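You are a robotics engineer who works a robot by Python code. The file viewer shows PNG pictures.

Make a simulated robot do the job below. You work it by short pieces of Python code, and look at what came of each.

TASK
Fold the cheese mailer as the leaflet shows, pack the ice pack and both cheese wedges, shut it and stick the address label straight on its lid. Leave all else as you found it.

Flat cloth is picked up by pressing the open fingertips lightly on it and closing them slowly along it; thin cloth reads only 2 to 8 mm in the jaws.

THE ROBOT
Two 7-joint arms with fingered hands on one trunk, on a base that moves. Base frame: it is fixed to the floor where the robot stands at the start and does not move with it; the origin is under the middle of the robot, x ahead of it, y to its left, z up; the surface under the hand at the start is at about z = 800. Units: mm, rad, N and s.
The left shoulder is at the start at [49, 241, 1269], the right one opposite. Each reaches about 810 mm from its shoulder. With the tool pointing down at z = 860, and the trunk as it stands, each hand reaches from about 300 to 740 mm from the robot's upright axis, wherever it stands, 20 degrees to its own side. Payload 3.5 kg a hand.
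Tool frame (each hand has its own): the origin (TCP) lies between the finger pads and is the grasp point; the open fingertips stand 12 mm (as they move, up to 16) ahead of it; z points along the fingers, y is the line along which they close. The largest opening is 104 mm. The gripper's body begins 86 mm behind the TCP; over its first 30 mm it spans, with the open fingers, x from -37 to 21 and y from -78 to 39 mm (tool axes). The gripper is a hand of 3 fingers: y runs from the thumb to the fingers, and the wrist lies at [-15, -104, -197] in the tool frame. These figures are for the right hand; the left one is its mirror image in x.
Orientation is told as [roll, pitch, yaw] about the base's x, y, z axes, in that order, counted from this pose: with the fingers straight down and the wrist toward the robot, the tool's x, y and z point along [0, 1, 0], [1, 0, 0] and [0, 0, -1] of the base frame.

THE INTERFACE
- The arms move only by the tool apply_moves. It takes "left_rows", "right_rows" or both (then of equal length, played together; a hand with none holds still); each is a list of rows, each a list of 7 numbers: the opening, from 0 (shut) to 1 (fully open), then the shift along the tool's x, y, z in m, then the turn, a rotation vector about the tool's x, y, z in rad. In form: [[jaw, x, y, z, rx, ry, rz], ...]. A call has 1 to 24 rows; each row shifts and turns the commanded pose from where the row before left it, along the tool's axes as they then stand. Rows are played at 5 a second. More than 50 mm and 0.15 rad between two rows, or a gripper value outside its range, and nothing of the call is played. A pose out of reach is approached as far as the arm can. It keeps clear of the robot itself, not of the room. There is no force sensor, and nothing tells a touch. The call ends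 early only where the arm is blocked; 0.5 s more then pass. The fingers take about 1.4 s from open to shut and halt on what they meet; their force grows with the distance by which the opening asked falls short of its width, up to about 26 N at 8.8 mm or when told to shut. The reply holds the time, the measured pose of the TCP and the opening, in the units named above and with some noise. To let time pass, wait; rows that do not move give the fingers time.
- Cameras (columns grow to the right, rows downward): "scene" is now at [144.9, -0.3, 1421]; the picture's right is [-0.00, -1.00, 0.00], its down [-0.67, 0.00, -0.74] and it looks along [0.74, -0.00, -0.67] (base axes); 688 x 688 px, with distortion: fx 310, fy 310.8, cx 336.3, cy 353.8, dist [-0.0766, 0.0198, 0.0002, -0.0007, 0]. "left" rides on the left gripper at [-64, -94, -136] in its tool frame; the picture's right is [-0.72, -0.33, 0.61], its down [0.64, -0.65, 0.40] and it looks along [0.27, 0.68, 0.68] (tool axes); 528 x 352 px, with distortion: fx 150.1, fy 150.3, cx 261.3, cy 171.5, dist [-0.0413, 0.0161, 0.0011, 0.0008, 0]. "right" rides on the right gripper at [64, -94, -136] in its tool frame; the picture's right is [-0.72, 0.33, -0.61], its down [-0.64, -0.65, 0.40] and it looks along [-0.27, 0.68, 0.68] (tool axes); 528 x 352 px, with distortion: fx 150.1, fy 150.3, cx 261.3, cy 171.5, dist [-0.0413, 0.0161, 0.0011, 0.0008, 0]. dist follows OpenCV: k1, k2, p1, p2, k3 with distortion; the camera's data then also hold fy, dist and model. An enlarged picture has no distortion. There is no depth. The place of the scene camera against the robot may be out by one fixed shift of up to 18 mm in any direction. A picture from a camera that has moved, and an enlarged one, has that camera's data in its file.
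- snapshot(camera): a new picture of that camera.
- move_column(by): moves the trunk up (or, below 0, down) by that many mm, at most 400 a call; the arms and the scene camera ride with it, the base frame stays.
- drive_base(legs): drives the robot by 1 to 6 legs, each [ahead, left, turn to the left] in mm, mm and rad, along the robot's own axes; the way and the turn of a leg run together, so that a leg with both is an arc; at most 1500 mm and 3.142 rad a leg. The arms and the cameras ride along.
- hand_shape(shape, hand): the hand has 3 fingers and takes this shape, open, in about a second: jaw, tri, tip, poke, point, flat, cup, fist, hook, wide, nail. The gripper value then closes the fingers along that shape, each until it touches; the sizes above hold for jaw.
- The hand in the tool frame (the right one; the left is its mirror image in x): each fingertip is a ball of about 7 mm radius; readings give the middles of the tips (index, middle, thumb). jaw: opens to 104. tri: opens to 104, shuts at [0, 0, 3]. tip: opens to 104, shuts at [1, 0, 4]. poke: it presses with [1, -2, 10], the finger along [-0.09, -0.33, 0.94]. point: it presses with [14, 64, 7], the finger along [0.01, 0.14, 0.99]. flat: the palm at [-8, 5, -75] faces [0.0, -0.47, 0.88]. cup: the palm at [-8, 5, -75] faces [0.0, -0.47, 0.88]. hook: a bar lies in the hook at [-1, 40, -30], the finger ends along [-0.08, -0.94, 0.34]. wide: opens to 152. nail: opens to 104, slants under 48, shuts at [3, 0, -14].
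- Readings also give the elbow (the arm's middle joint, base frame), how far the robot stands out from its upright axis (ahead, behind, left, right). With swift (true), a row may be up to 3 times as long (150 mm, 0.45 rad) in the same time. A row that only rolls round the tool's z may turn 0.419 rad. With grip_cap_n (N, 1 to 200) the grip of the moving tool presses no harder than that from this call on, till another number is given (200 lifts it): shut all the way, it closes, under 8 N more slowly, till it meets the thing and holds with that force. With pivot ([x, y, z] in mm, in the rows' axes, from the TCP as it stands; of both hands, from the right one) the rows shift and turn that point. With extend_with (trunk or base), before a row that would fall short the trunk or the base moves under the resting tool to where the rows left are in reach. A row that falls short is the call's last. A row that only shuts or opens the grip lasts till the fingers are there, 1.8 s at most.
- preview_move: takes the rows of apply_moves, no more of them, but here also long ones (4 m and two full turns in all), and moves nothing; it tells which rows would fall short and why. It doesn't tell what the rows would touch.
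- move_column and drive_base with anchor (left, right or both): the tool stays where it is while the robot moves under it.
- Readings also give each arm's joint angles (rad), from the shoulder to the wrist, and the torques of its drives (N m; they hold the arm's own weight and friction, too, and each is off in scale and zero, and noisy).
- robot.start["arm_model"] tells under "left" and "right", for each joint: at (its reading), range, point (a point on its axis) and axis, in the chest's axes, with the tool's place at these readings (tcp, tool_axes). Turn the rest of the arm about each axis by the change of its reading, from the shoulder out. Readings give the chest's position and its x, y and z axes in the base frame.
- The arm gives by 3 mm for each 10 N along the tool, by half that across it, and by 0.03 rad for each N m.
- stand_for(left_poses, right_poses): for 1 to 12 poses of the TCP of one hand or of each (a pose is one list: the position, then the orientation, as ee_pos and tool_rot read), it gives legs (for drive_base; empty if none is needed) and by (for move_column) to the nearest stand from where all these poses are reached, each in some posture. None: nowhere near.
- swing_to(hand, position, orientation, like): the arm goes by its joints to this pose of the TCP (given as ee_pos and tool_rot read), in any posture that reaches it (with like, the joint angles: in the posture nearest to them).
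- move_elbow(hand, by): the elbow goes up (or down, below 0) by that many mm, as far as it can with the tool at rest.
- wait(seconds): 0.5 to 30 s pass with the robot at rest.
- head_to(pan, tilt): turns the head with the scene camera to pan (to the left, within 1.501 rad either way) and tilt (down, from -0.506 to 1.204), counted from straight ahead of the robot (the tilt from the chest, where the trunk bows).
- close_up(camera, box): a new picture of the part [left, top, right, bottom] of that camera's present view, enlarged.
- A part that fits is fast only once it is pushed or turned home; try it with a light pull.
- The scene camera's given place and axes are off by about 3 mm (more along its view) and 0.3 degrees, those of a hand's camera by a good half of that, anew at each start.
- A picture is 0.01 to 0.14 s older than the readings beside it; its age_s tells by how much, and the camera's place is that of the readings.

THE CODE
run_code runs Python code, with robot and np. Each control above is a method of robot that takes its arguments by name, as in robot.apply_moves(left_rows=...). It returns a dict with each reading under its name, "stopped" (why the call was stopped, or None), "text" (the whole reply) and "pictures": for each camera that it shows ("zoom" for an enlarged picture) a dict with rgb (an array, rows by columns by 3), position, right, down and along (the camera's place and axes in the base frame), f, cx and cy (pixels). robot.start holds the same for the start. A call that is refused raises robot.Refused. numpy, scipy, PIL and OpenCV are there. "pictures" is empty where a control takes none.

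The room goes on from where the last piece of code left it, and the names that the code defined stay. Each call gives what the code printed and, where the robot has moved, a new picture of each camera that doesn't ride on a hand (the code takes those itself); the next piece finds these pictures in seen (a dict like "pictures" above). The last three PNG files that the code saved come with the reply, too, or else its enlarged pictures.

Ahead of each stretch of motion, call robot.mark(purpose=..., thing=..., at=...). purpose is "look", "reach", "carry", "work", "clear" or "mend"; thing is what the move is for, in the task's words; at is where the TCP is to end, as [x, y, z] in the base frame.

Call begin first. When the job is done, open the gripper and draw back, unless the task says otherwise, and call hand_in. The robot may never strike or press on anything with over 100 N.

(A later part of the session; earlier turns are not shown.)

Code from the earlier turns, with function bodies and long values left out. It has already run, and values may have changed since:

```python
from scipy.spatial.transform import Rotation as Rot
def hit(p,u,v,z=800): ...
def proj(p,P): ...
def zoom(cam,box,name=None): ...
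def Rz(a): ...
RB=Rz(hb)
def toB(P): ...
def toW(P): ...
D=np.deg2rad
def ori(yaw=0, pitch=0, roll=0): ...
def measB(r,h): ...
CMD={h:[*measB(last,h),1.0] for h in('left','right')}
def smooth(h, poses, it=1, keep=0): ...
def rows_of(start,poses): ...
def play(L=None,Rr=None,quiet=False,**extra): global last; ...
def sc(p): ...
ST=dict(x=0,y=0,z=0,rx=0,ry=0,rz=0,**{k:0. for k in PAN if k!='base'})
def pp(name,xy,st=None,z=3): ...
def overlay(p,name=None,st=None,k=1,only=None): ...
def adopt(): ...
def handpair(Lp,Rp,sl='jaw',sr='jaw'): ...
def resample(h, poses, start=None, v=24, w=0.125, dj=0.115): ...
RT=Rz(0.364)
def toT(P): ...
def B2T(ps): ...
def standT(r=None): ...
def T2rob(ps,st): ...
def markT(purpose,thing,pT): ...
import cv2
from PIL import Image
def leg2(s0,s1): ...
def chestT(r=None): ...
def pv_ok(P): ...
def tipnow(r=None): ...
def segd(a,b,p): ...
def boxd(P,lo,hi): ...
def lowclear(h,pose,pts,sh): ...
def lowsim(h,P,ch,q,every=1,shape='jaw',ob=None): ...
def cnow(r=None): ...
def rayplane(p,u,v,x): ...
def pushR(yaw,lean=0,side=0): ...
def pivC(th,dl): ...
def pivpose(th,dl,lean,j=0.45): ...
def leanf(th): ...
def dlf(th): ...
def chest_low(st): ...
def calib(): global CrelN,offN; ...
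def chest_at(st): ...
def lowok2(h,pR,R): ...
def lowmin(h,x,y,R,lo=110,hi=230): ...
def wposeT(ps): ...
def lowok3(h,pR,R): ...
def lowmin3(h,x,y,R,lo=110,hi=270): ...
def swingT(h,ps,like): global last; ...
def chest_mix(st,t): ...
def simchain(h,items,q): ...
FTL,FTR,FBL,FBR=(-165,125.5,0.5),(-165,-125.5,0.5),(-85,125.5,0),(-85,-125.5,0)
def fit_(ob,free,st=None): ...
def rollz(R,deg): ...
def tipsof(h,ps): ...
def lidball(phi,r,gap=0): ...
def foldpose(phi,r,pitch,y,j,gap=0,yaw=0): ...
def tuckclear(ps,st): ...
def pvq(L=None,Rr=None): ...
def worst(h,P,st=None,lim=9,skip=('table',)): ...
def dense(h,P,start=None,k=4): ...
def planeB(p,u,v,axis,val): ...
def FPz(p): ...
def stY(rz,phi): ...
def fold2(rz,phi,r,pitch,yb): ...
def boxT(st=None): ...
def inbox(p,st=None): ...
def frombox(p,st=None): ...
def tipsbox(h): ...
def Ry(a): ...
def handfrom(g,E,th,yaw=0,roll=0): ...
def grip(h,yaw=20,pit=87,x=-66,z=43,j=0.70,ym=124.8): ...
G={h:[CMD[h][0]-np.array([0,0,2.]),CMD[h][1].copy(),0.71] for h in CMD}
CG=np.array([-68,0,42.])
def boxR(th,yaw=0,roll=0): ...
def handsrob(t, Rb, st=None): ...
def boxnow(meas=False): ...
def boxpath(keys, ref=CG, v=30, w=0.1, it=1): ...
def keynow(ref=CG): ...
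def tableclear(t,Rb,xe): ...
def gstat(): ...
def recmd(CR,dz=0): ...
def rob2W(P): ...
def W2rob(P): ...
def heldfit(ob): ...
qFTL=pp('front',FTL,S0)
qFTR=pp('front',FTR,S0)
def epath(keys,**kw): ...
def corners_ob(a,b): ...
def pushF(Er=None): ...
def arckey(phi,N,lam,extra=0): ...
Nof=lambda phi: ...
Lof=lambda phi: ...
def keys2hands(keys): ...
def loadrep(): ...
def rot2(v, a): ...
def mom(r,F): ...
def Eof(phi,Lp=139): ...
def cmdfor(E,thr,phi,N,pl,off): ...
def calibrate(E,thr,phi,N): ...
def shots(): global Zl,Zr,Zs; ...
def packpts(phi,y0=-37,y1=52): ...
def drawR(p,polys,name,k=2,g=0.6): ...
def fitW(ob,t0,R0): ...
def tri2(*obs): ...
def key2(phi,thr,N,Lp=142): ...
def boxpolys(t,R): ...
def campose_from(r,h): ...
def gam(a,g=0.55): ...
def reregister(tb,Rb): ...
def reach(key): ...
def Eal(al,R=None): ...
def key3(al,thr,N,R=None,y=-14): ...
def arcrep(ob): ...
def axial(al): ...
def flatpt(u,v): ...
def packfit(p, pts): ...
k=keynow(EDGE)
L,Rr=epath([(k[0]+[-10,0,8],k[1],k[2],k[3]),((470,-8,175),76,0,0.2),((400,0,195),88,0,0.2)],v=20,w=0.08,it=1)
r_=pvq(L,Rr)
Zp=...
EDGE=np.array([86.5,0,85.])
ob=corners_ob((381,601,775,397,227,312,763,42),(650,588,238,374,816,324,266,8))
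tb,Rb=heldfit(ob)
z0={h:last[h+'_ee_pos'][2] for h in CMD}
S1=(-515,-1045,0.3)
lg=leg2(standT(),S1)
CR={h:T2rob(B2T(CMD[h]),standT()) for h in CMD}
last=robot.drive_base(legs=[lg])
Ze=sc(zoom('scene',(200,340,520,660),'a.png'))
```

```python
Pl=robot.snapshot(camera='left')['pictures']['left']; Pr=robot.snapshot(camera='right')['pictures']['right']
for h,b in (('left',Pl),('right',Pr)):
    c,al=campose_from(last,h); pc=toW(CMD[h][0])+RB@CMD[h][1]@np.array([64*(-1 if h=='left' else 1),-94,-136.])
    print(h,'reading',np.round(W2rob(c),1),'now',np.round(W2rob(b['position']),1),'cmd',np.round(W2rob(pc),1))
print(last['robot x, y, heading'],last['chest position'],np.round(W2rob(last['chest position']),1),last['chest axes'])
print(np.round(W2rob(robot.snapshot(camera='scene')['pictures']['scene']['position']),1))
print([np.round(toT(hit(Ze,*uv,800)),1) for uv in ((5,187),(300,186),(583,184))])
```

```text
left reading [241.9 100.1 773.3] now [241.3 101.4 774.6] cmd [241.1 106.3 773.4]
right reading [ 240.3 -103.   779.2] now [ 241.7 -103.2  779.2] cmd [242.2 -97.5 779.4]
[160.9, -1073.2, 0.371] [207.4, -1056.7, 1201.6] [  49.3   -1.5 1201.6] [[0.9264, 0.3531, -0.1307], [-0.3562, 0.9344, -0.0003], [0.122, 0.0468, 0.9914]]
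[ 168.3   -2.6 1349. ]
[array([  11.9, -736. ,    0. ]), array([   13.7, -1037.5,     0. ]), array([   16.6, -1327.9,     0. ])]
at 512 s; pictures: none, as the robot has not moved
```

```python
def realign(dyaw,dp):
    c=0.5*(CMD['left'][0]+CMD['right'][0]); Rd=Rz(D(dyaw))
    for h in CMD: CMD[h]=[c+Rd@(CMD[h][0]-c)+np.array(dp),Rd@CMD[h][1],CMD[h][2]]
realign(-0.6,[0.2,-6.5,0]); gstat()
k0=keynow(); print(np.round(np.r_[k0[0],k0[1:]],1))
st=standT(); ye=-1040
def edge_u(v): return 13.7+(-1037.5-v)*0.008
# box origin 41 mm inside the edge, square to it
oT=np.array([edge_u(ye)+41,ye,0.]); Cend=T2rob([oT+Rz(D(0.45))@CG,np.eye(3),0],st)[0]+[0,0,800]; yw=0.45-st[2]; print(np.round(Cend,1),round(yw,2))
keys=[k0,((352,-1,770),88,0,0.3),((358,-2,852),52,0,0),((380,-3,910),25,0,0),((432,Cend[1],910),11,yw,0),((Cend[0]-12,Cend[1],882),1,yw,0),(Cend+[0,0,14],0,yw,0)]
BP=boxpath(keys,v=27,w=0.11)
HP=[handsrob(t,Rb) for t,Rb in BP]; L=[x[0] for x in HP]; Rr=[x[1] for x in HP]
print(len(BP),[int(tableclear(t,Rb,531)) for t,Rb in BP]); print(pvq(L,Rr))
for h,P in (('left',L),('right',Rr)): lowsim(h,[B2T(x) for x in P],chestT(),last[h+'_joint angles'],every=5,ob={'top':((10,-3000,-50),(700,5,0))})
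```

```text
left [[-5.8, 45.6, 4.2], [13.1, 47.4, 4.4], [-1.8, -46.2, 3.5]] 78.9 err [ 0.4 -1.7 -0.1] [-0.6 -0.   0.3] [-0.24  0.18 -0.32  1.68  0.18 -0.44  0.35]
right [[6.0, 46.1, 5.5], [-10.9, 48.1, 3.6], [1.0, -45.4, 3.9]] 86.2 err [-0.3 -1.1 -0.2] [ 0.3 -0.  -0.9] [ 0.25  0.67 -1.2   1.73  2.66  0.71 -1.4 ]
[349.8  -6.5 644.8  84.5  -0.1   0.8]
[504.8  -7.4 842. ] 0.05
21 [149, 141, 137, 136, 133, 126, 113, 96, 74, 52, 37, 23, 22, 27, 22, 18, 30, 36, 37, 30, 14]
right hand would fall short: row 4 (row 4: joint 5 at its end (1 is at the shoulder); short by 22.0 mm and 0.017 rad; another posture of the arm reaches the last pose; with extend_with the robot looks for a place from which the rows are in reach)
0 [-0.26  0.19 -0.3   1.8   0.17 -0.56  0.36] 0.0 el [-538. -749.  913.] {}
5 [-0.35  0.22 -0.26  2.22  0.13 -0.82  0.4 ] 0.0 el [-561. -740.  923.] {}
10 [-0.53  0.2  -0.25  2.24 -0.03 -0.16  0.31] 0.0 el [-609. -745.  947.] {}
15 [-0.38  0.15 -0.24  1.99 -0.1   0.44  0.22] 0.0 el [-570. -759.  924.] {}
20 [ 0.16  0.05 -0.23  1.1  -0.11  1.11  0.16] 0.0 el [-413. -789.  898.] {'top': ('ttip', 7)}
0 [ 0.29  0.72 -1.22  1.84  2.76  0.78 -1.47] 0.0 el [ -401. -1457.   959.] {}
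5 [ 1.1   0.81 -2.05  2.27  2.83  1.24 -1.03] 0.0 el [ -271. -1480.  1060.] {}
10 [ 0.97  0.79 -2.14  2.29  2.17  1.55 -1.05] 0.0 el [ -289. -1476.  1035.] {}
15 [ 0.97  0.71 -2.15  2.03  1.72  1.7  -1.01] 0.0 el [ -278. -1458.  1025.] {}
20 [ 0.9   0.4  -2.06  1.15  1.65  1.78 -0.56] 0.0 el [ -259. -1373.   983.] {'top': ('ttip', 13)}
at 512 s; pictures: scene
```

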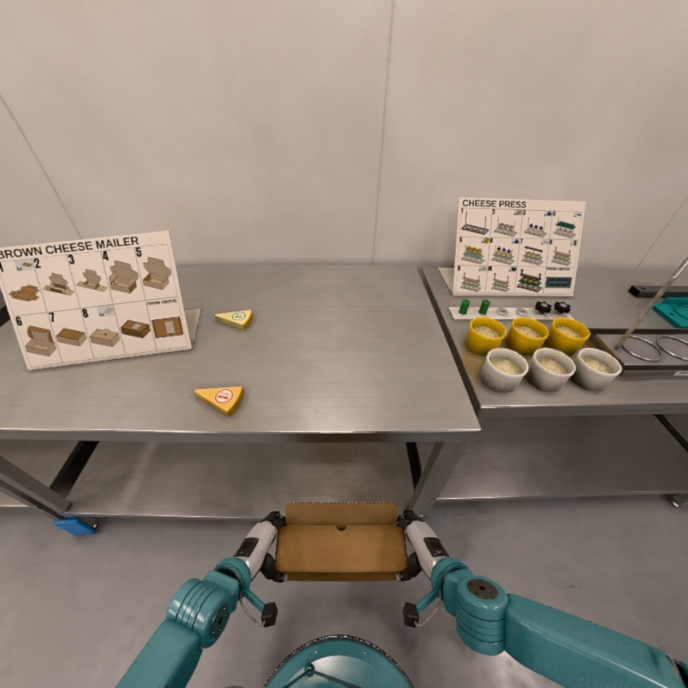

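```python
keys=[k0,((342,-6,720),68,0,0.3),((342,-6,820),44,0,0),((368,-6,900),22,0,0),((428,Cend[1],906),9,yw,0),((Cend[0]-12,Cend[1],882),1,yw,0),(Cend+[0,0,14],0,yw,0)]
BP=boxpath(keys,v=27,w=0.11)
HP=[handsrob(t,Rb) for t,Rb in BP]; L=[x[0] for x in HP]; Rr=[x[1] for x in HP]
print(len(BP),[int(tableclear(t,Rb,531)) for t,Rb in BP]); print(pvq(L,Rr))
for h,P in (('left',L),('right',Rr)): lowsim(h,[B2T(x) for x in P],chestT(),last[h+'_joint angles'],every=4,ob={'top':((10,-3000,-50),(700,5,0))})
```

```text
16 [153, 150, 139, 120, 94, 61, 39, 26, 29, 27, 16, 30, 37, 37, 30, 14]
every row is in reach
0 [-0.31  0.18 -0.3   1.77  0.13 -0.38  0.33] 0.0 el [-552. -752.  918.] {}
4 [-0.52  0.17 -0.26  2.    0.02 -0.    0.25] 0.0 el [-608. -753.  945.] {}
8 [-0.52  0.17 -0.26  2.05 -0.04  0.36  0.18] 0.0 el [-608. -754.  945.] {}
12 [-0.16  0.13 -0.26  1.67 -0.07  0.75  0.16] 0.0 el [-508. -767.  903.] {}
15 [ 0.16  0.06 -0.26  1.1  -0.08  1.11  0.14] 0.0 el [-412. -786.  898.] {'top': ('ttip', 7)}
0 [ 0.19  0.7  -1.17  1.82  2.5   0.75 -1.37] 0.0 el [ -423. -1453.   953.] {}
4 [ 0.03  0.78 -1.15  2.05  1.9   0.92 -1.18] 0.0 el [ -462. -1472.   966.] {}
8 [ 0.05  0.8  -1.18  2.09  1.44  1.06 -1.05] 0.0 el [ -457. -1476.   969.] {}
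12 [ 0.29  0.65 -1.18  1.7   1.14  1.18 -0.75] 0.0 el [ -396. -1441.   949.] {}
15 [ 0.47  0.43 -1.22  1.15  1.01  1.36 -0.46] 0.0 el [ -345. -1379.   933.] {'top': ('ttip', 13)}
at 512 s; pictures: scene
```

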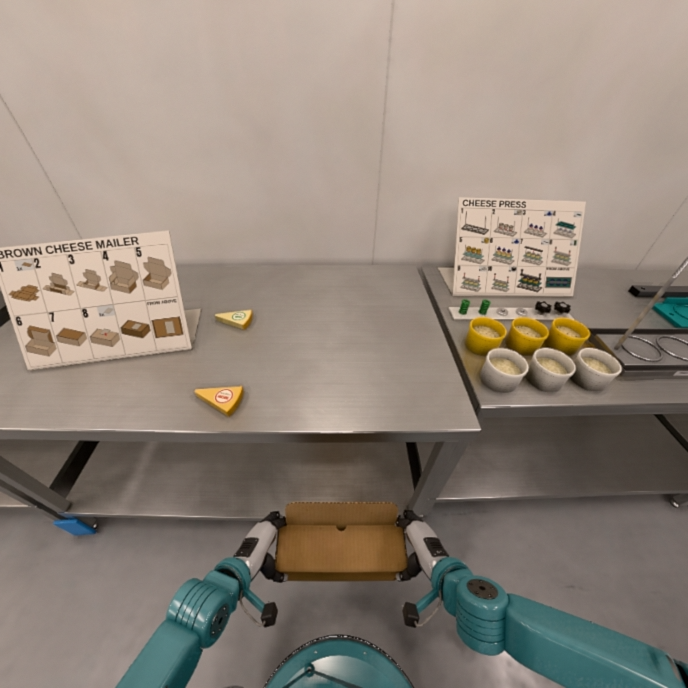

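```python
BP=boxpath(keys,v=25,w=0.10)
HP=[handsrob(t,Rb) for t,Rb in BP]; L=[x[0] for x in HP]; Rr=[x[1] for x in HP]
r_=pvq(L,Rr); print(r_)
if r_.startswith('every'):
    play(L,Rr,quiet=True); gstat()
    Zs=sc(zoom('scene',(255,335,445,525),'c.png')); Zl=zoom('left',(215,60,470,300)); Zr=zoom('right',(55,60,310,300))
    Image.fromarray(cv2.resize(gam(Zl['rgb'],0.6),None,fx=2,fy=2,interpolation=cv2.INTER_CUBIC)).save('a.png'); Image.fromarray(cv2.resize(gam(Zr['rgb'],0.6),None,fx=2,fy=2,interpolation=cv2.INTER_CUBIC)).save('b.png')
```

```text
every row is in reach
left [[-6.5, 45.3, 4.4], [10.9, 47.2, 4.7], [-1.9, -46.5, 2.3]] 79.7 err [-0.5  1.4  2.8] [-0.7 -0.4  0.2] [ 0.17  0.06 -0.25  1.09 -0.07  1.12  0.14]
right [[6.1, 44.4, 4.3], [-10.8, 46.5, 3.8], [0.8, -45.9, 3.9]] 85.3 err [-1.1 -2.2  2.4] [ 0.4 -0.4 -1. ] [ 0.44  0.42 -1.16  1.16  0.97  1.35 -0.46]
at 516 s; pictures: scene, c.png, a.png, b.png
```

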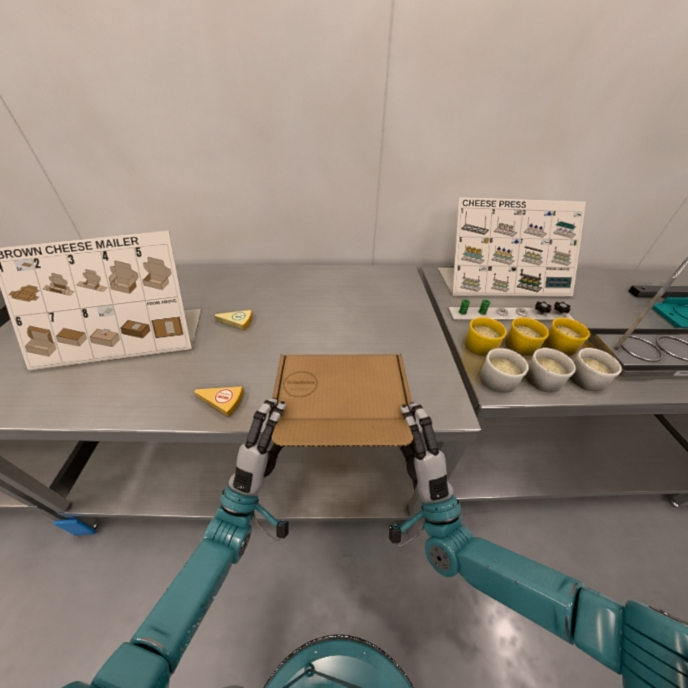

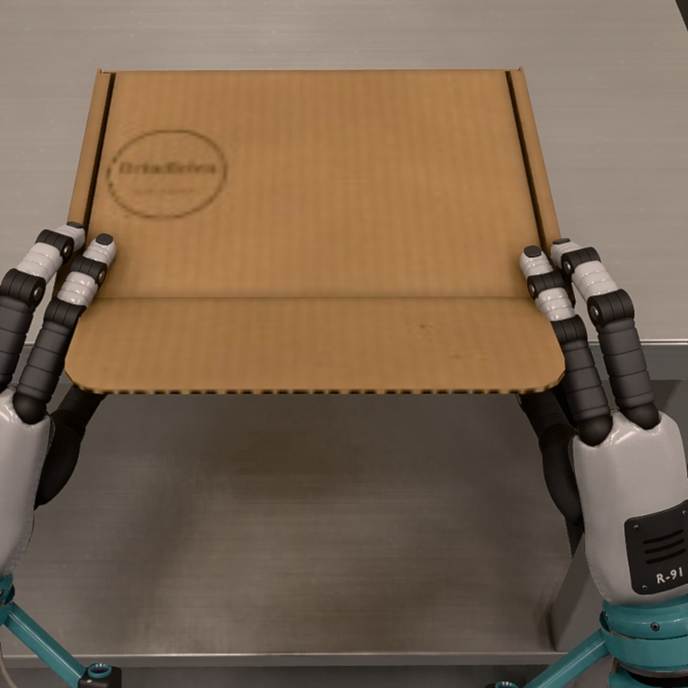

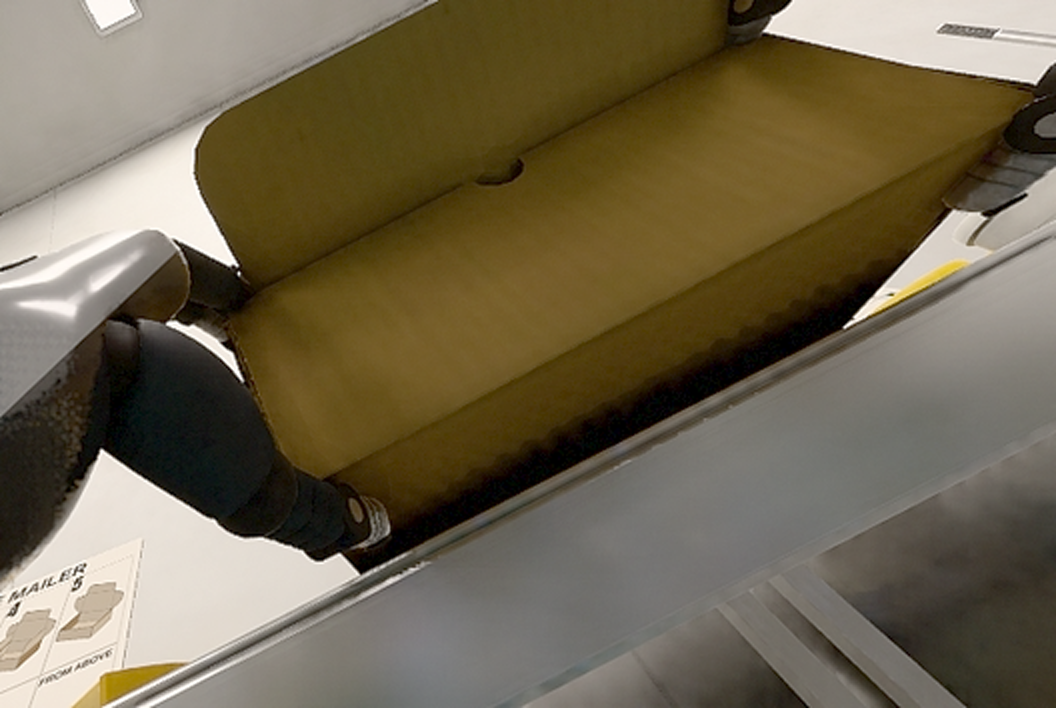

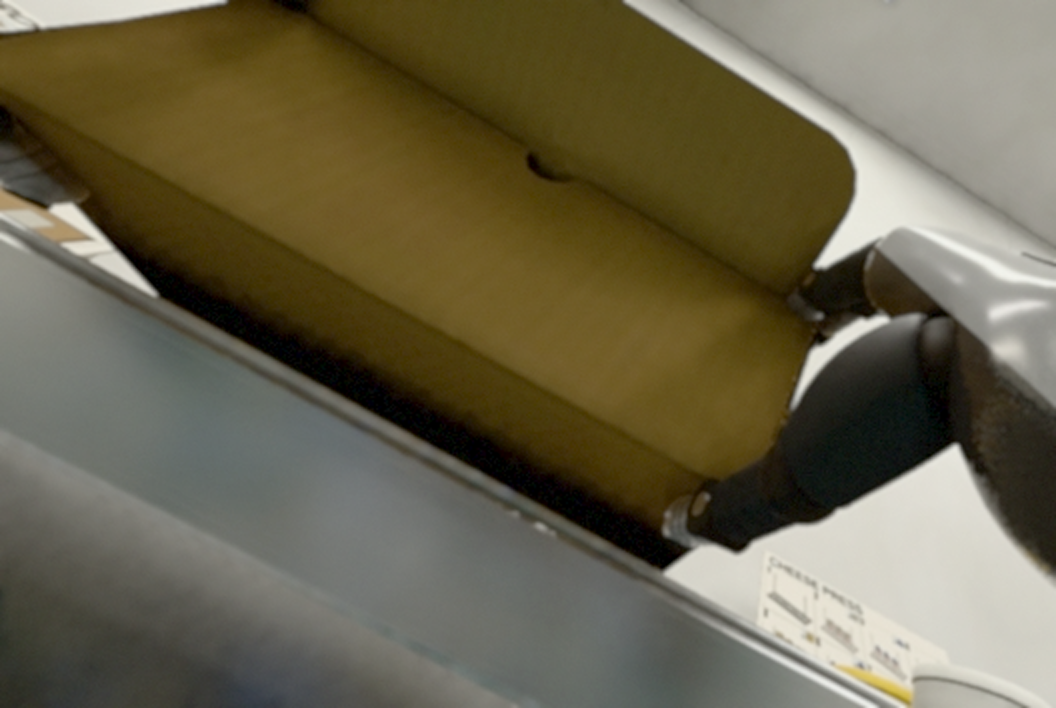

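```python
for h in CMD:
    p,R=measB(last,h); print(h,np.round(toT(toW(np.array(last[h+'_fingertips'])@R.T+p)),1).tolist())
print('edge left cam',[np.round(toT(hit(Zl,u/2,v/2,799)),1).tolist() for u,v in ((362,573),(700,400))],'right cam',[np.round(toT(hit(Zr,u/2,v/2,799)),1).tolist() for u,v in ((665,570),(330,390))])
print('edge scene',[np.round(toT(hit(Zs,u,v,800)),1).tolist() for u,v in ((35,340),(660,342))])
ob=[((Zl,227/2,312/2),qFTL),((Zl,764/2,33/2),qFTR),((Zr,816/2,324/2),qFTR),((Zs,97,68),(86,129.5,84)),((Zs,522,67),(86,-129.5,84)),((Zl,522/2,165/2),(-90.3,-11,82)),((Zr,529/2,152/2),(-90.3,11,82))]
tb,Rb=heldfit(ob); print(np.round(toT(rob2W(tb)),1),np.round(Rot.from_matrix(Rb).as_euler('ZXY',degrees=True),1))
```

```text
left [[-0.8, -931.4, 103.7], [5.8, -915.3, 105.8], [0.1, -925.7, 11.9]]
right [[-9.6, -1150.1, 102.5], [-5.3, -1166.5, 104.8], [-7.2, -1156.2, 12.2]]
edge left cam [[-1.0, -919.2, -1.0], [-1.3, -1035.6, -1.0]] right cam [[-0.1, -1156.7, -1.0], [0.3, -1040.2, -1.0]]
edge scene [[15.8, -878.0, 0.0], [15.1, -1243.2, 0.0]]
d [0.7 0.3 3. ] [-0.33  0.87 -0.3 ] edge [661.3  -6.8 900.6] cmd [659.3  -7.  899. ] res [0.4 1.4 1.4 0.4 0.9 2.  0.5]
[   55.4 -1039.7    17. ] [-0.3 -0.3  0.9]
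at 516 s; pictures: none, as the robot has not moved
```

```python
k=keynow()
BP=boxpath([k,(k[0]+[-3,0,-9],k[1]-0.6,k[2]+0.2,k[3]+0.3),(k[0]+[-3,0,-16.3],k[1]-0.7,k[2]+0.2,k[3]+0.3)],v=5.5,it=0)
HP=[handsrob(t,Rb) for t,Rb in BP]; L=[x[0] for x in HP]; Rr=[x[1] for x in HP]
play(L,Rr,quiet=True); gstat()
# box frame B onto the box
o=toB(rob2W(tb+[-3,0,-17])); yawB=np.rad2deg(np.arctan2(*(RB.T@RT@Rz(D(standT()[2]-0.1))[:,0])[[1,0]]))
ST.update(x=o[0],y=o[1],rz=yawB,z=0,rx=0,ry=0); adopt(); ST.update(back=91.5,lid=90,tuck=-22,front=87)
for h in CMD: print(h,tipsbox(h),np.round(CMD[h][0],1))
Zs=sc(zoom('scene',(255,335,445,525))); overlay(Zs,'c.png',only=('lid','tuck','topL','topR'))
Zl=zoom('left',(215,60,470,300)); Image.fromarray(cv2.resize(gam(Zl['rgb'],0.6),None,fx=2,fy=2,interpolation=cv2.INTER_CUBIC)).save('a.png')
```

```text
left [[-6.5, 45.3, 4.4], [10.9, 47.2, 4.7], [-1.9, -46.5, 2.3]] 79.6 err [1.1 0.4 2.2] [-0.7 -0.2  0.1] [ 0.2   0.05 -0.26  0.99 -0.07  1.2   0.13]
right [[5.3, 46.5, 4.7], [-10.8, 48.5, 4.0], [0.8, -45.5, 4.1]] 85.8 err [-1.2 -3.8  2. ] [ 0.8 -0.1 -0.5] [ 0.44  0.36 -1.17  1.02  0.95  1.42 -0.38]
left [[-55.0, 107.2, 87.4], [-48.4, 123.2, 89.7], [-53.3, 113.5, -4.3]] [-56.9 115.2  40. ]
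right [[-65.3, -112.8, 87.4], [-61.4, -128.4, 89.4], [-62.5, -117.0, -4.6]] [ -65.7 -115.5   38.8]
at 517 s; pictures: scene, c.png, a.png
```

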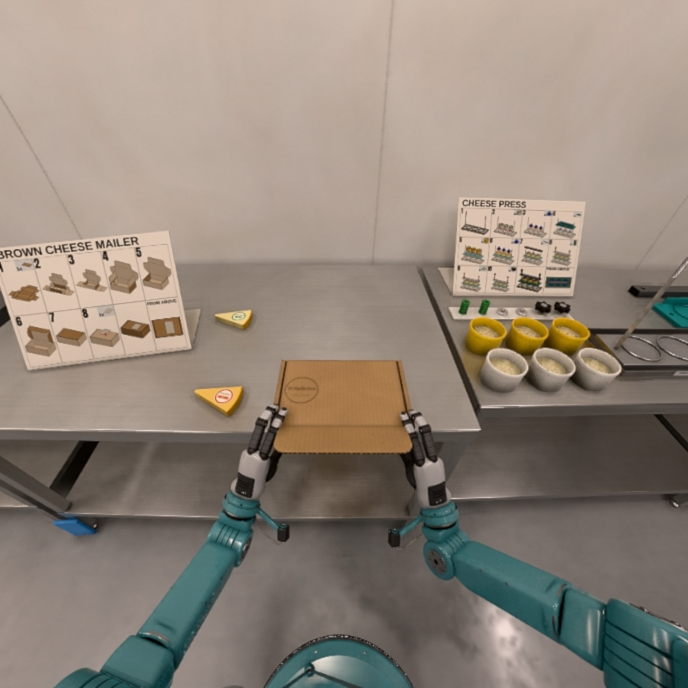

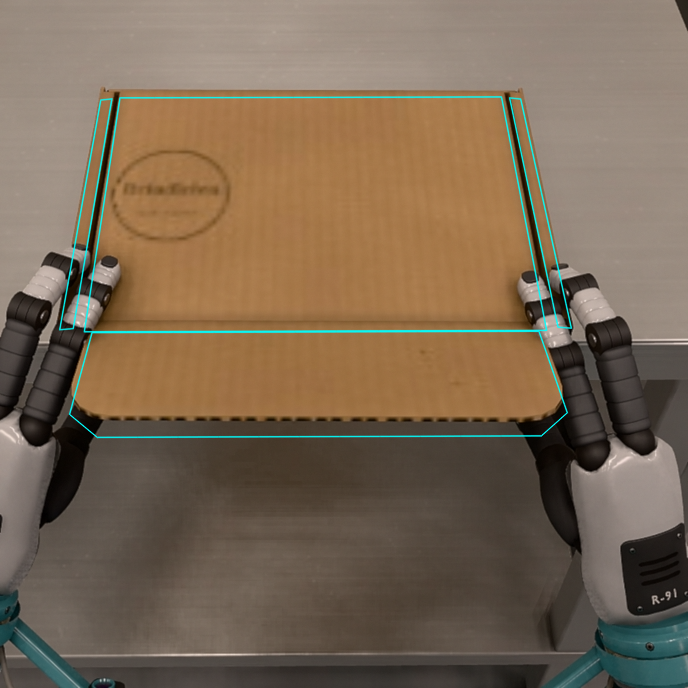

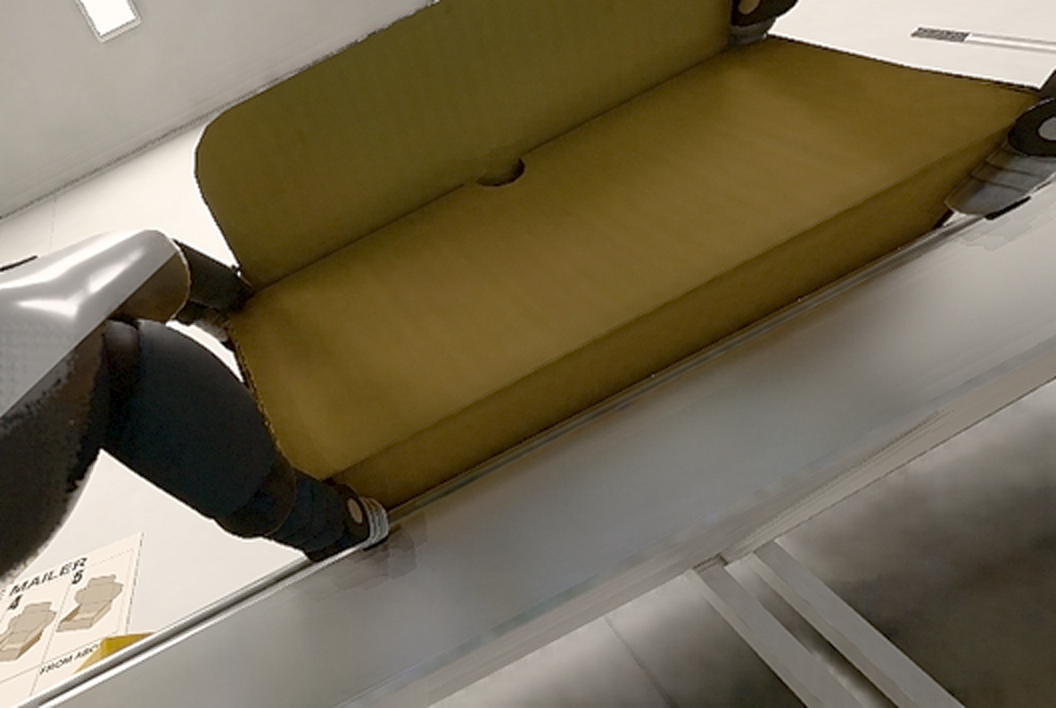

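```python
ST.update(x=2); adopt()
c=CMD['left']; Ro=ori(-12,90,-5); p=np.array([-63,0,40.5]); t=tipsof('left',[p,Ro,0.8]); p[1]+=125.0-t[0,1]
print(np.round(c[0],1),np.round(p,1),np.round(tipsof('left',[p,Ro,0.8]),1).tolist())
P=[[c[0]+[0,0,0.7],c[1],0.83],[c[0]+[-0.5,0.5,1.5],c[1],0.94]]+resample('left',[[p+[-1,0,2],Ro,0.96]],start=[c[0]+[-0.5,0.5,1.5],c[1],0.94],v=6,w=0.06)
print(worst('left',dense('left',P)[6:],lim=2))
robot.mark(purpose='work',thing='mailer: hold it by its side wall to open the lid',at=[float(v) for v in toW(p)])
play(P,None,quiet=True)
print(tipsbox('left'),np.round(measB(last,'left')[0]-CMD['left'][0],1))
Zs=sc(zoom('scene',(235,375,325,465)))
im=overlay(Zs,None,only=('lid','topL')); pm,Rm=measB(last,'left'); tips=np.array(last['left_fingertips'])@Rm.T+pm
for t in tips[:2]:
    uv=proj(Zs,toW(t)[None])[0]; cv2.circle(im,(int(uv[0]),int(uv[1])),3,(255,0,0),-1)
    uv=proj(Zs,toW(np.r_[t[:2],85])[None])[0]; cv2.circle(im,(int(uv[0]),int(uv[1])),3,(0,255,0),-1)
Image.fromarray(im).save('a.png')
```

```text
[-58.9 115.2  40. ] [-63.  127.4  40.5] [[-59.9, 125.0, 89.4], [-56.1, 141.5, 88.0], [-61.3, 122.6, -8.9]]
{'thumb-base': -2.9, 'index-front': -1.9, 'thumb-front': -1.6, 'index-lid': 1.8, 'index-tuck': -2.1, 'thumb-feL': 0.3, 'thumb-sideL': -2.1, 'index-topL': -0.2, 'index-inL': 0.5, 'index-sideL': 1.8}
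[[-61.8, 126.8, 99.3], [-56.7, 143.7, 98.2], [-64.3, 123.6, -17.4]] [-0.5  1.1 -0.6]
at 520 s; pictures: scene, a.png
```

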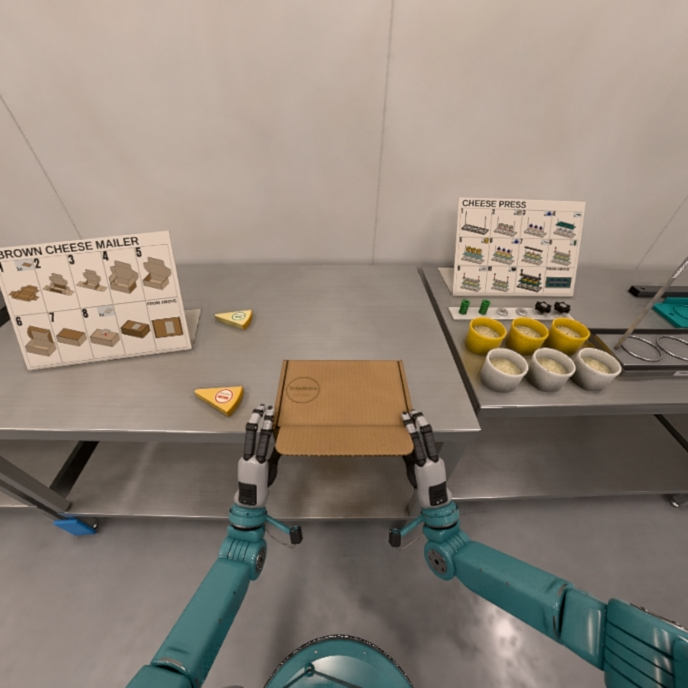

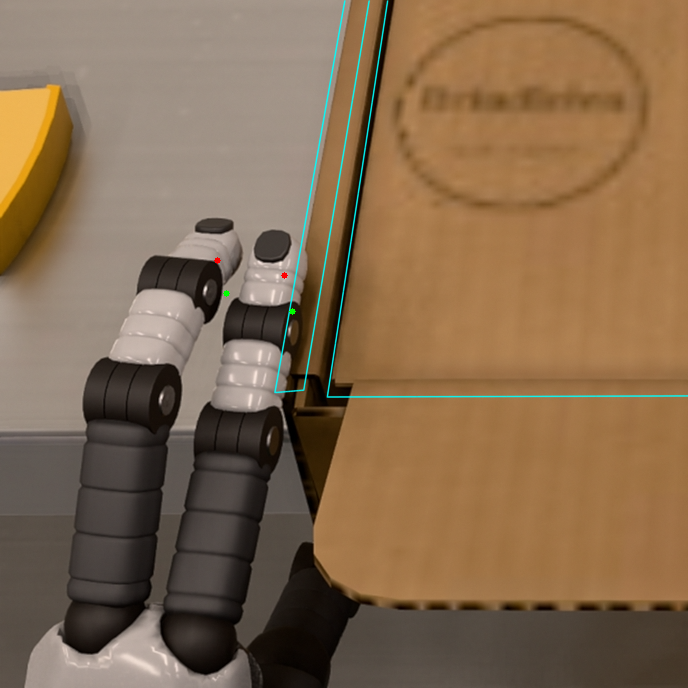

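```python
ST.update(y=-4.3); adopt()
c=CMD['left']; tgt=c[0]+[0.5,-5.0,-0.8]
P=[[c[0]+[0,-3,0],c[1],0.94],[tgt,c[1],0.88],[tgt,c[1],0.78],[tgt,c[1],0.70],[tgt,c[1],0.70],[tgt,c[1],0.70]]
play(P,None,quiet=True,grip_cap_n=26)
for h in CMD: print(h,tipsbox(h),last[h+'_finger_gap'],np.round(measB(last,h)[0]-CMD[h][0],1))
Zs=sc(zoom('scene',(235,375,325,465),'a.png'))
```

```text
left [[-60.6, 126.5, 90.9], [-58.7, 142.3, 81.2], [-61.3, 125.4, -0.1]] 81.3 [-1.8  2.2  0.5]
right [[-65.5, -110.7, 87.2], [-62.7, -126.6, 89.2], [-63.4, -115.4, -3.7]] 86.4 [-0.8 -5.7  1.9]
at 521 s; pictures: scene, a.png
```

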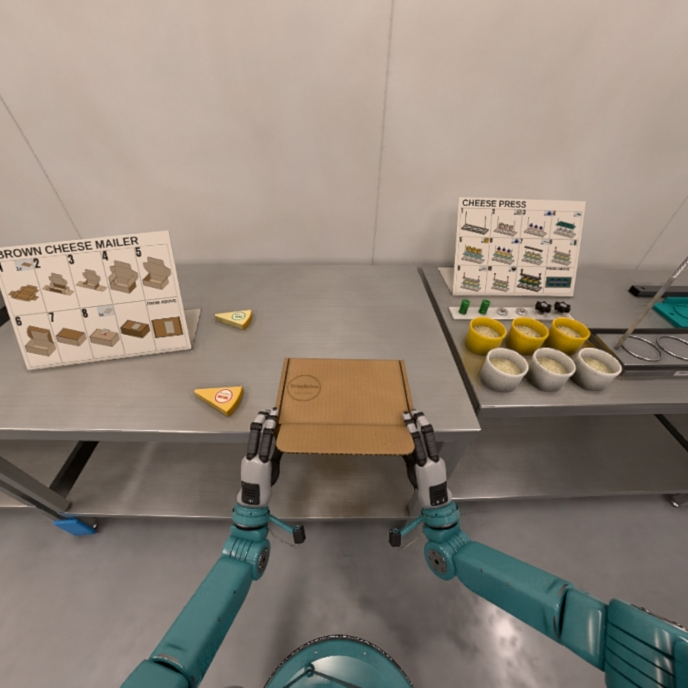

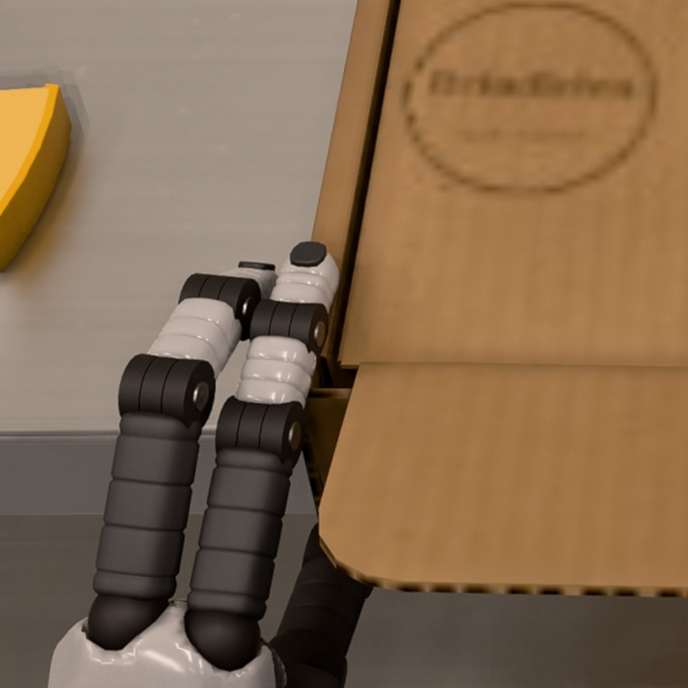

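```python
c=CMD['right']; l=CMD['left']
K=[[c[0]+[0,-2,1],c[1],0.83],[c[0]+[0,-3,2],c[1],0.95],[c[0]+[-1,-8,3],c[1],1.0],[c[0]+[-4,-18,4],c[1],1.0],[c[0]+[-10,-32,5],c[1],1.0],[c[0]+[-22,-50,16],ori(20,82,0),1.0],[c[0]+[-32,-62,44],ori(20,74,0),1.0]]
Lh=[[l[0]+[0,0,-1.5],l[1],0.7],[l[0]+[0,0,-3],l[1],0.7]]
robot.mark(purpose='work',thing='mailer lid: let it spring open',at=[float(v) for v in toW(K[-1][0])])
play(Lh,K,quiet=True)
for h in CMD: print(h,tipsbox(h),last[h+'_finger_gap'],np.round(measB(last,h)[0]-CMD[h][0],1))
Zs=sc(zoom('scene',(245,300,455,510),'c.png'))
Pl=robot.snapshot(camera='left')['pictures']['left']; Pr=robot.snapshot(camera='right')['pictures']['right']
Image.fromarray(cv2.resize(gam(Pl['rgb'],0.6),None,fx=2,fy=2,interpolation=cv2.INTER_CUBIC)).save('a.png'); Image.fromarray(cv2.resize(gam(Pr['rgb'],0.6),None,fx=2,fy=2,interpolation=cv2.INTER_CUBIC)).save('b.png')
```

```text
Traceback (most recent call last):
  File "code405", line 5, in <module>
    play(Lh,K,quiet=True)
    ~~~~^^^^^^^^^^^^^^^^^
  File "code15", line 59, in play
    last=robot.apply_moves(**kw)
Refused: row 6 steps farther than a row can; nothing moved
at 521 s; pictures: scene
```

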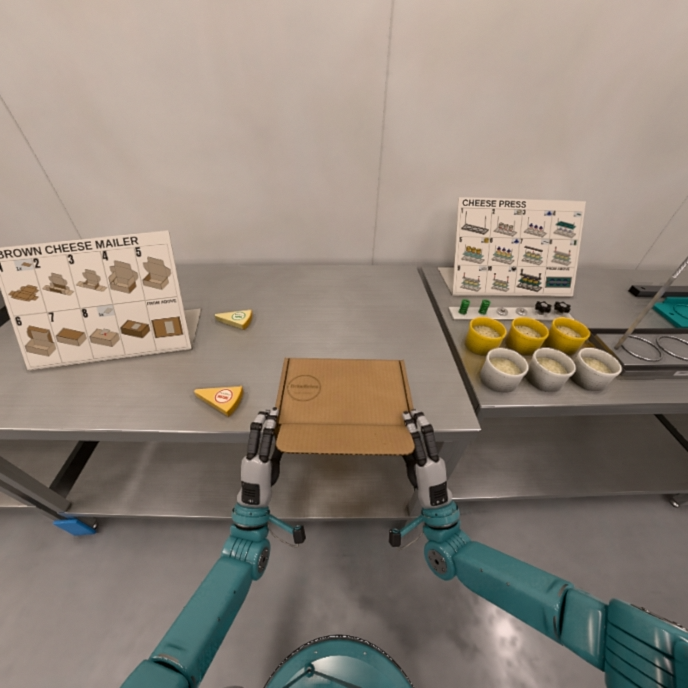

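```python
K=K[:5]+resample('right',[[c[0]+[-22,-50,16],ori(20,84,0),1.0],[c[0]+[-32,-62,44],ori(20,76,0),1.0]],start=K[4],v=30,w=0.13)
play(Lh,K,quiet=True)
for h in CMD: print(h,tipsbox(h),last[h+'_finger_gap'],np.round(measB(last,h)[0]-CMD[h][0],1))
Zs=sc(zoom('scene',(245,300,455,510),'c.png'))
Pl=robot.snapshot(camera='left')['pictures']['left']; Pr=robot.snapshot(camera='right')['pictures']['right']
Image.fromarray(cv2.resize(gam(Pl['rgb'],0.6),None,fx=2,fy=2,interpolation=cv2.INTER_CUBIC)).save('a.png'); Image.fromarray(cv2.resize(gam(Pr['rgb'],0.6),None,fx=2,fy=2,interpolation=cv2.INTER_CUBIC)).save('b.png')
```

```text
left [[-60.1, 127.0, 88.9], [-55.7, 141.6, 78.7], [-59.0, 123.3, -2.8]] 82.7 [0.2 1.1 1.3]
right [[-87.3, -166.8, 135.5], [-80.6, -183.0, 139.3], [-114.2, -182.8, 24.5]] 96.6 [-1.7 -4.8  0.2]
at 524 s; pictures: scene, c.png, a.png, b.png
```

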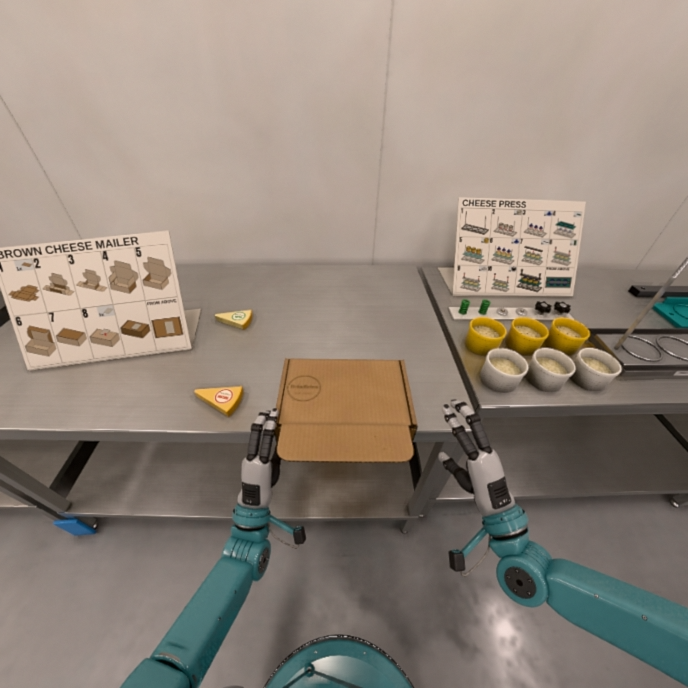

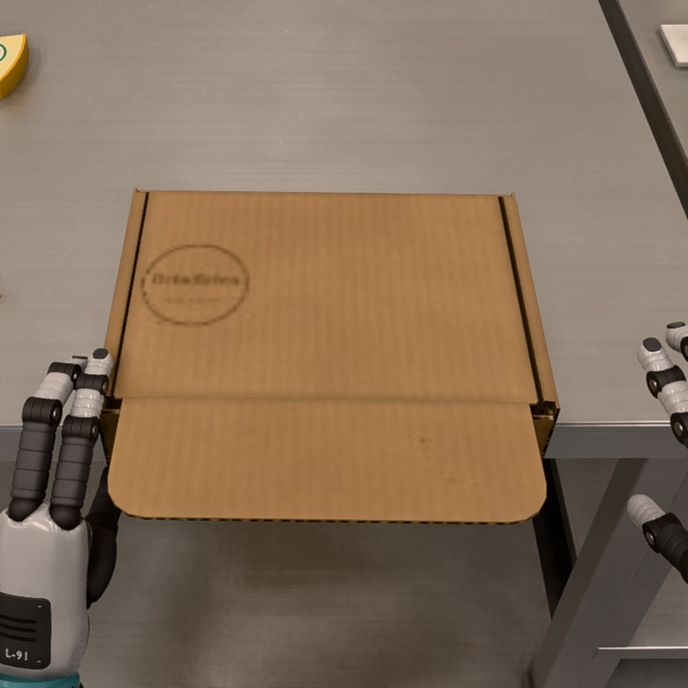

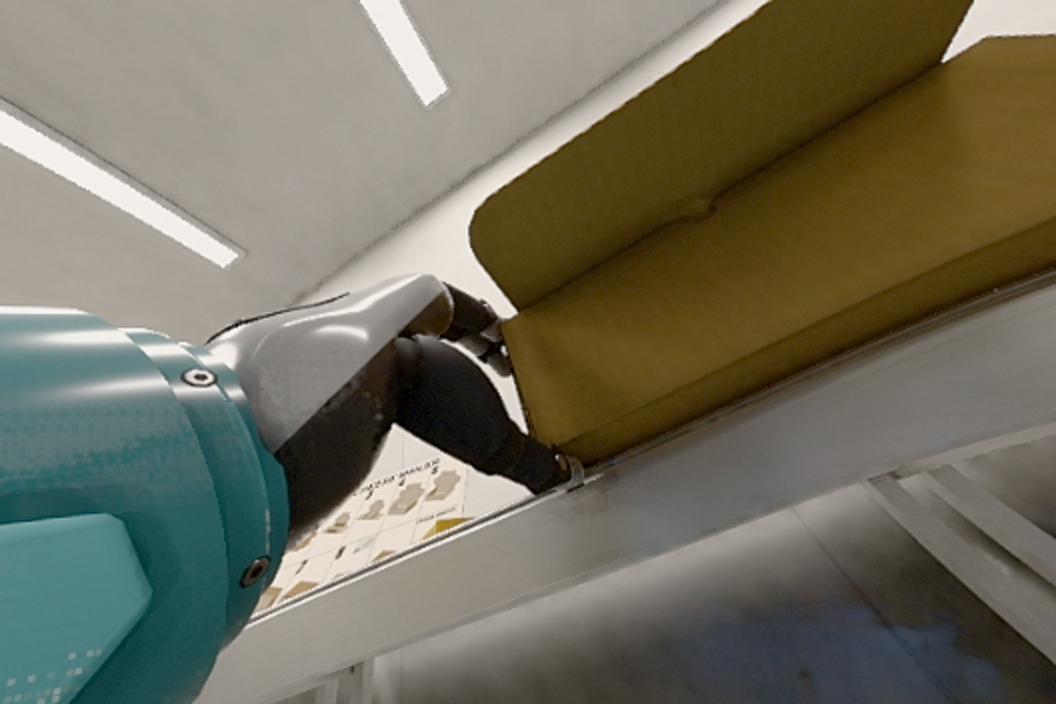

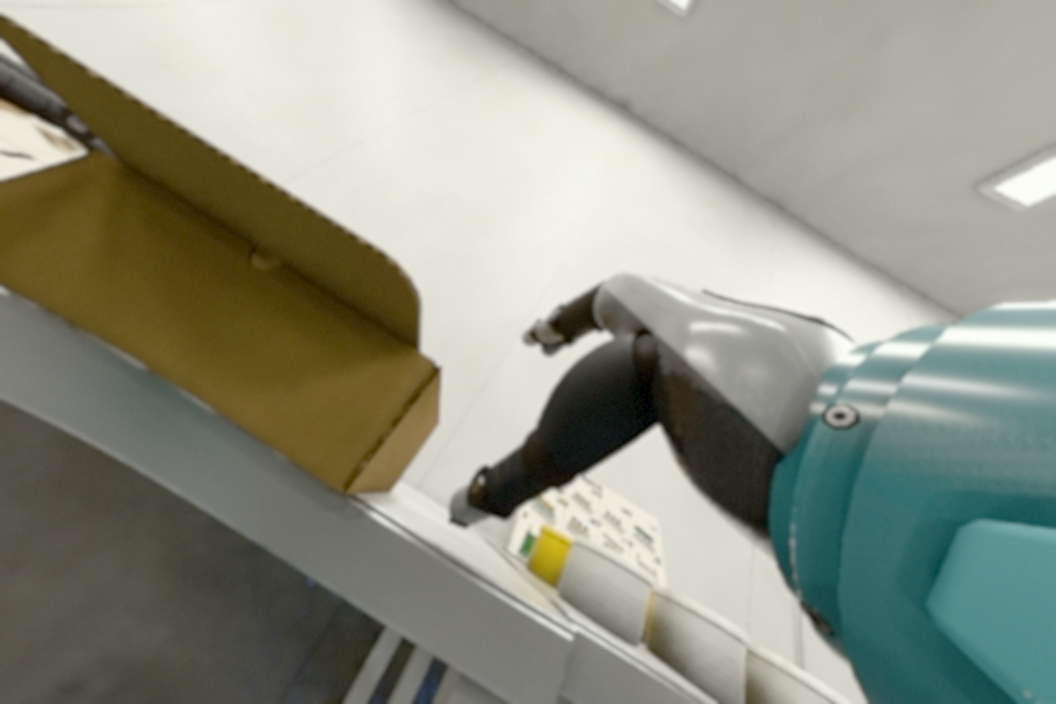

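```python
ob=[((Zs,148,192),'lid',(167,117,0)),((Zs,498,195),'lid',(167,-117,0)),((Zs,134,189),'sideL',(86,210,0)),((Zs,513,194),'sideR',(86,-210,0)),((Zs,535,402),'lid',(331,-117,0)),((Zs,554,417),'front',FTR),
    ((Pr,432/2,368/2),'front',FTR),((Pr,346/2,490/2),'front',FBR),((Pr,92/2,152/2),'front',FTL),((Pl,503/2,322/2),'front',FTL),((Pl,985/2,38/2),'front',FTR),
    ((Zs,547,497),'tuck',(392,-113,0)),((Zs,108,490),'tuck',(392,113,0)),((Pr,418/2,295/2),'tuck',(392,-113,3)),((Pl,469/2,232/2),'tuck',(392,113,3))]
s=dict(ST); fit_(ob,['x','y','z','rz','rx','back','lid','tuck','front'],s)
s2=dict(ST); fit_(ob,['x','y','rz','back','lid','tuck','front'],s2)
```

```text
{'x': 3.4, 'y': -0.6, 'z': 1.6, 'rz': -0.3, 'rx': 0.5, 'back': 93.9, 'lid': 86.2, 'tuck': -7.4, 'front': 84.8} res [1.08 1.45 2.35 1.6  2.22 2.07 3.23 3.13 3.05 1.76 3.88 3.99 1.9  2.57 5.18]
{'x': 4.1, 'y': -1.3, 'rz': -0.3, 'back': 94.1, 'lid': 85.7, 'tuck': -7.7, 'front': 84.1} res [2.74 1.63 2.42 1.76 2.08 2.58 2.85 2.51 0.52 3.46 4.2  4.03 2.19 2.84 6.21]
at 524 s; pictures: none, as the robot has not moved
```

```python
ST.update(x=3.2,y=-0.8,rz=-0.3,z=1.5,back=93.5,lid=86.6,tuck=-7.5,front=85.5); adopt(); ST['z']=1.5
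CMD['right'][0]=CMD['right'][0]+np.array([-1,-4,0])
def lidst(beta,t):
    bk=float(np.interp(beta,[0,50,100],[93.5,92.5,89.3])); return dict(ST,back=bk,lid=180.1-bk-beta,tuck=t)
def pinchpose(beta,t,y,pit,yaw,j,rt=54,dr=0):
    st=lidst(beta,t); c=pp('tuck',[(331+rt+dr,y,1.5)],st); R=ori(yaw,pit,0); return [c-R@np.array([0,0,3.3]),R,j],st
def tplan(beta): return float(np.interp(beta,[0,25,40,135],[-7.5,-3,6,99]))
for y,yaw in ((70,20),(60,20),(70,28)):
    Q=[pinchpose(b,tplan(b),y,80,yaw,0.0) for b in (0,10,20,35,60,90,120,135)]
    pre=[Q[0][0][0]-Q[0][0][1][:,2]*45,Q[0][0][1],0.35]
    print(y,yaw,[handpair(CMD['left'],x)[0] for x in [pre]+[q[0] for q in Q]],handpair(CMD['left'],Q[0][0])[1:])
    print({k:v for k,v in worst('right',[q[0] for q in Q],[q[1] for q in Q],lim=14).items()})
    print([robot.preview_move(right_rows=rows_of(CMD['right'],[x]))['text'][:60] for x in (pre,Q[4][0],Q[-1][0])])
```

```text
70 20 [np.float64(72.3), np.float64(46.5), np.float64(61.9), np.float64(83.6), np.float64(117.8), np.float64(118.8), np.float64(113.5), np.float64(89.6), np.float64(78.5)] (np.str_('index'), np.str_('itip'))
{'mtip-tuck': -0.6, 'itip-tuck': -2.9, 'ttip-tuck': -1.8, 'index-tuck': -2.9, 'middle-tuck': 0.9, 'thumb-tuck': -1.7}
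['every row is in reach\nright fingertips at the last pose, as ', 'every row is in reach\nright fingertips at the last pose, as ', 'every row is in reach\nright fingertips at the last pose, as ']
60 20 [np.float64(81.6), np.float64(55.7), np.float64(70.1), np.float64(90.0), np.float64(122.5), np.float64(123.0), np.float64(118.5), np.float64(94.0), np.float64(83.3)] (np.str_('index'), np.str_('itip'))
{'mtip-tuck': -0.6, 'itip-tuck': -2.9, 'ttip-tuck': -1.8, 'index-tuck': -2.9, 'middle-tuck': 0.9, 'thumb-tuck': -1.7}
['every row is in reach\nright fingertips at the last pose, as ', 'every row is in reach\nright fingertips at the last pose, as ', 'every row is in reach\nright fingertips at the last pose, as ']
70 28 [np.float64(77.3), np.float64(46.8), np.float64(62.1), np.float64(83.7), np.float64(117.9), np.float64(129.5), np.float64(124.9), np.float64(101.3), np.float64(91.5)] (np.str_('index'), np.str_('itip'))
{'mtip-tuck': -0.4, 'itip-tuck': -3.4, 'ttip-tuck': -1.8, 'index-tuck': -3.2, 'middle-tuck': 1.9, 'thumb-tuck': -1.7}
['every row is in reach\nright fingertips at the last pose, as ', 'every row is in reach\nright fingertips at the last pose, as ', 'every row is in reach\nright fingertips at the last pose, as ']
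at 526 s; pictures: scene
```

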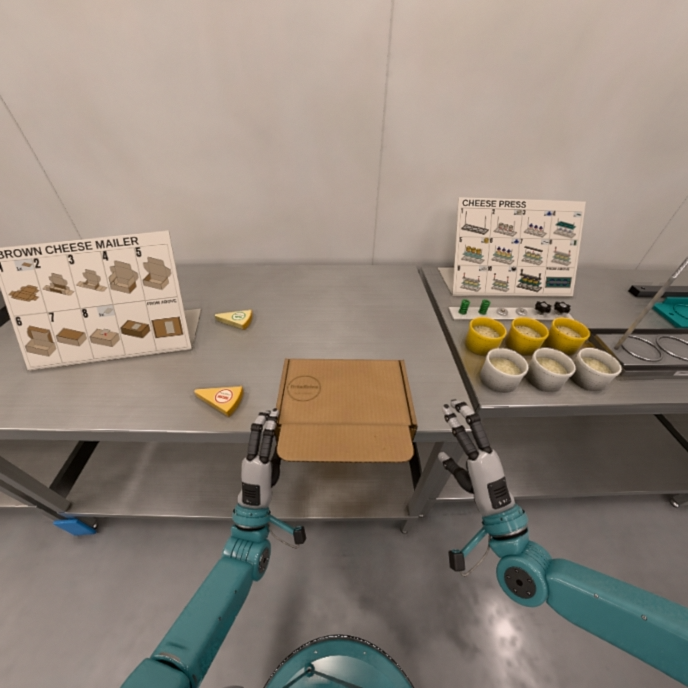

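```python
YP,YAWP=80,15
pin0,_=pinchpose(0,-7.5,YP,82,YAWP,0.3)
pre=[pin0[0]-pin0[1][:,2]*48,pin0[1],0.35]
K=[[np.array([-165,-170,95.]),ori(20,78,0),0.85],[np.array([-205,-110,102.]),ori(20,80,0),0.55],[np.array([-205,20,102.]),ori(17,82,0),0.35],pre]
P=smooth('right',resample('right',K,v=40),it=1)+resample('right',[pin0],start=pre,v=17)
print(len(P),np.round(pin0[0],1),worst('right',dense('right',P),lim=10),pvq(None,P),min(handpair(CMD['left'],x)[0] for x in P))
```

```text
12 [-140.7   79.2   92. ] {} every row is in reach 39.1
at 528 s; pictures: scene
```

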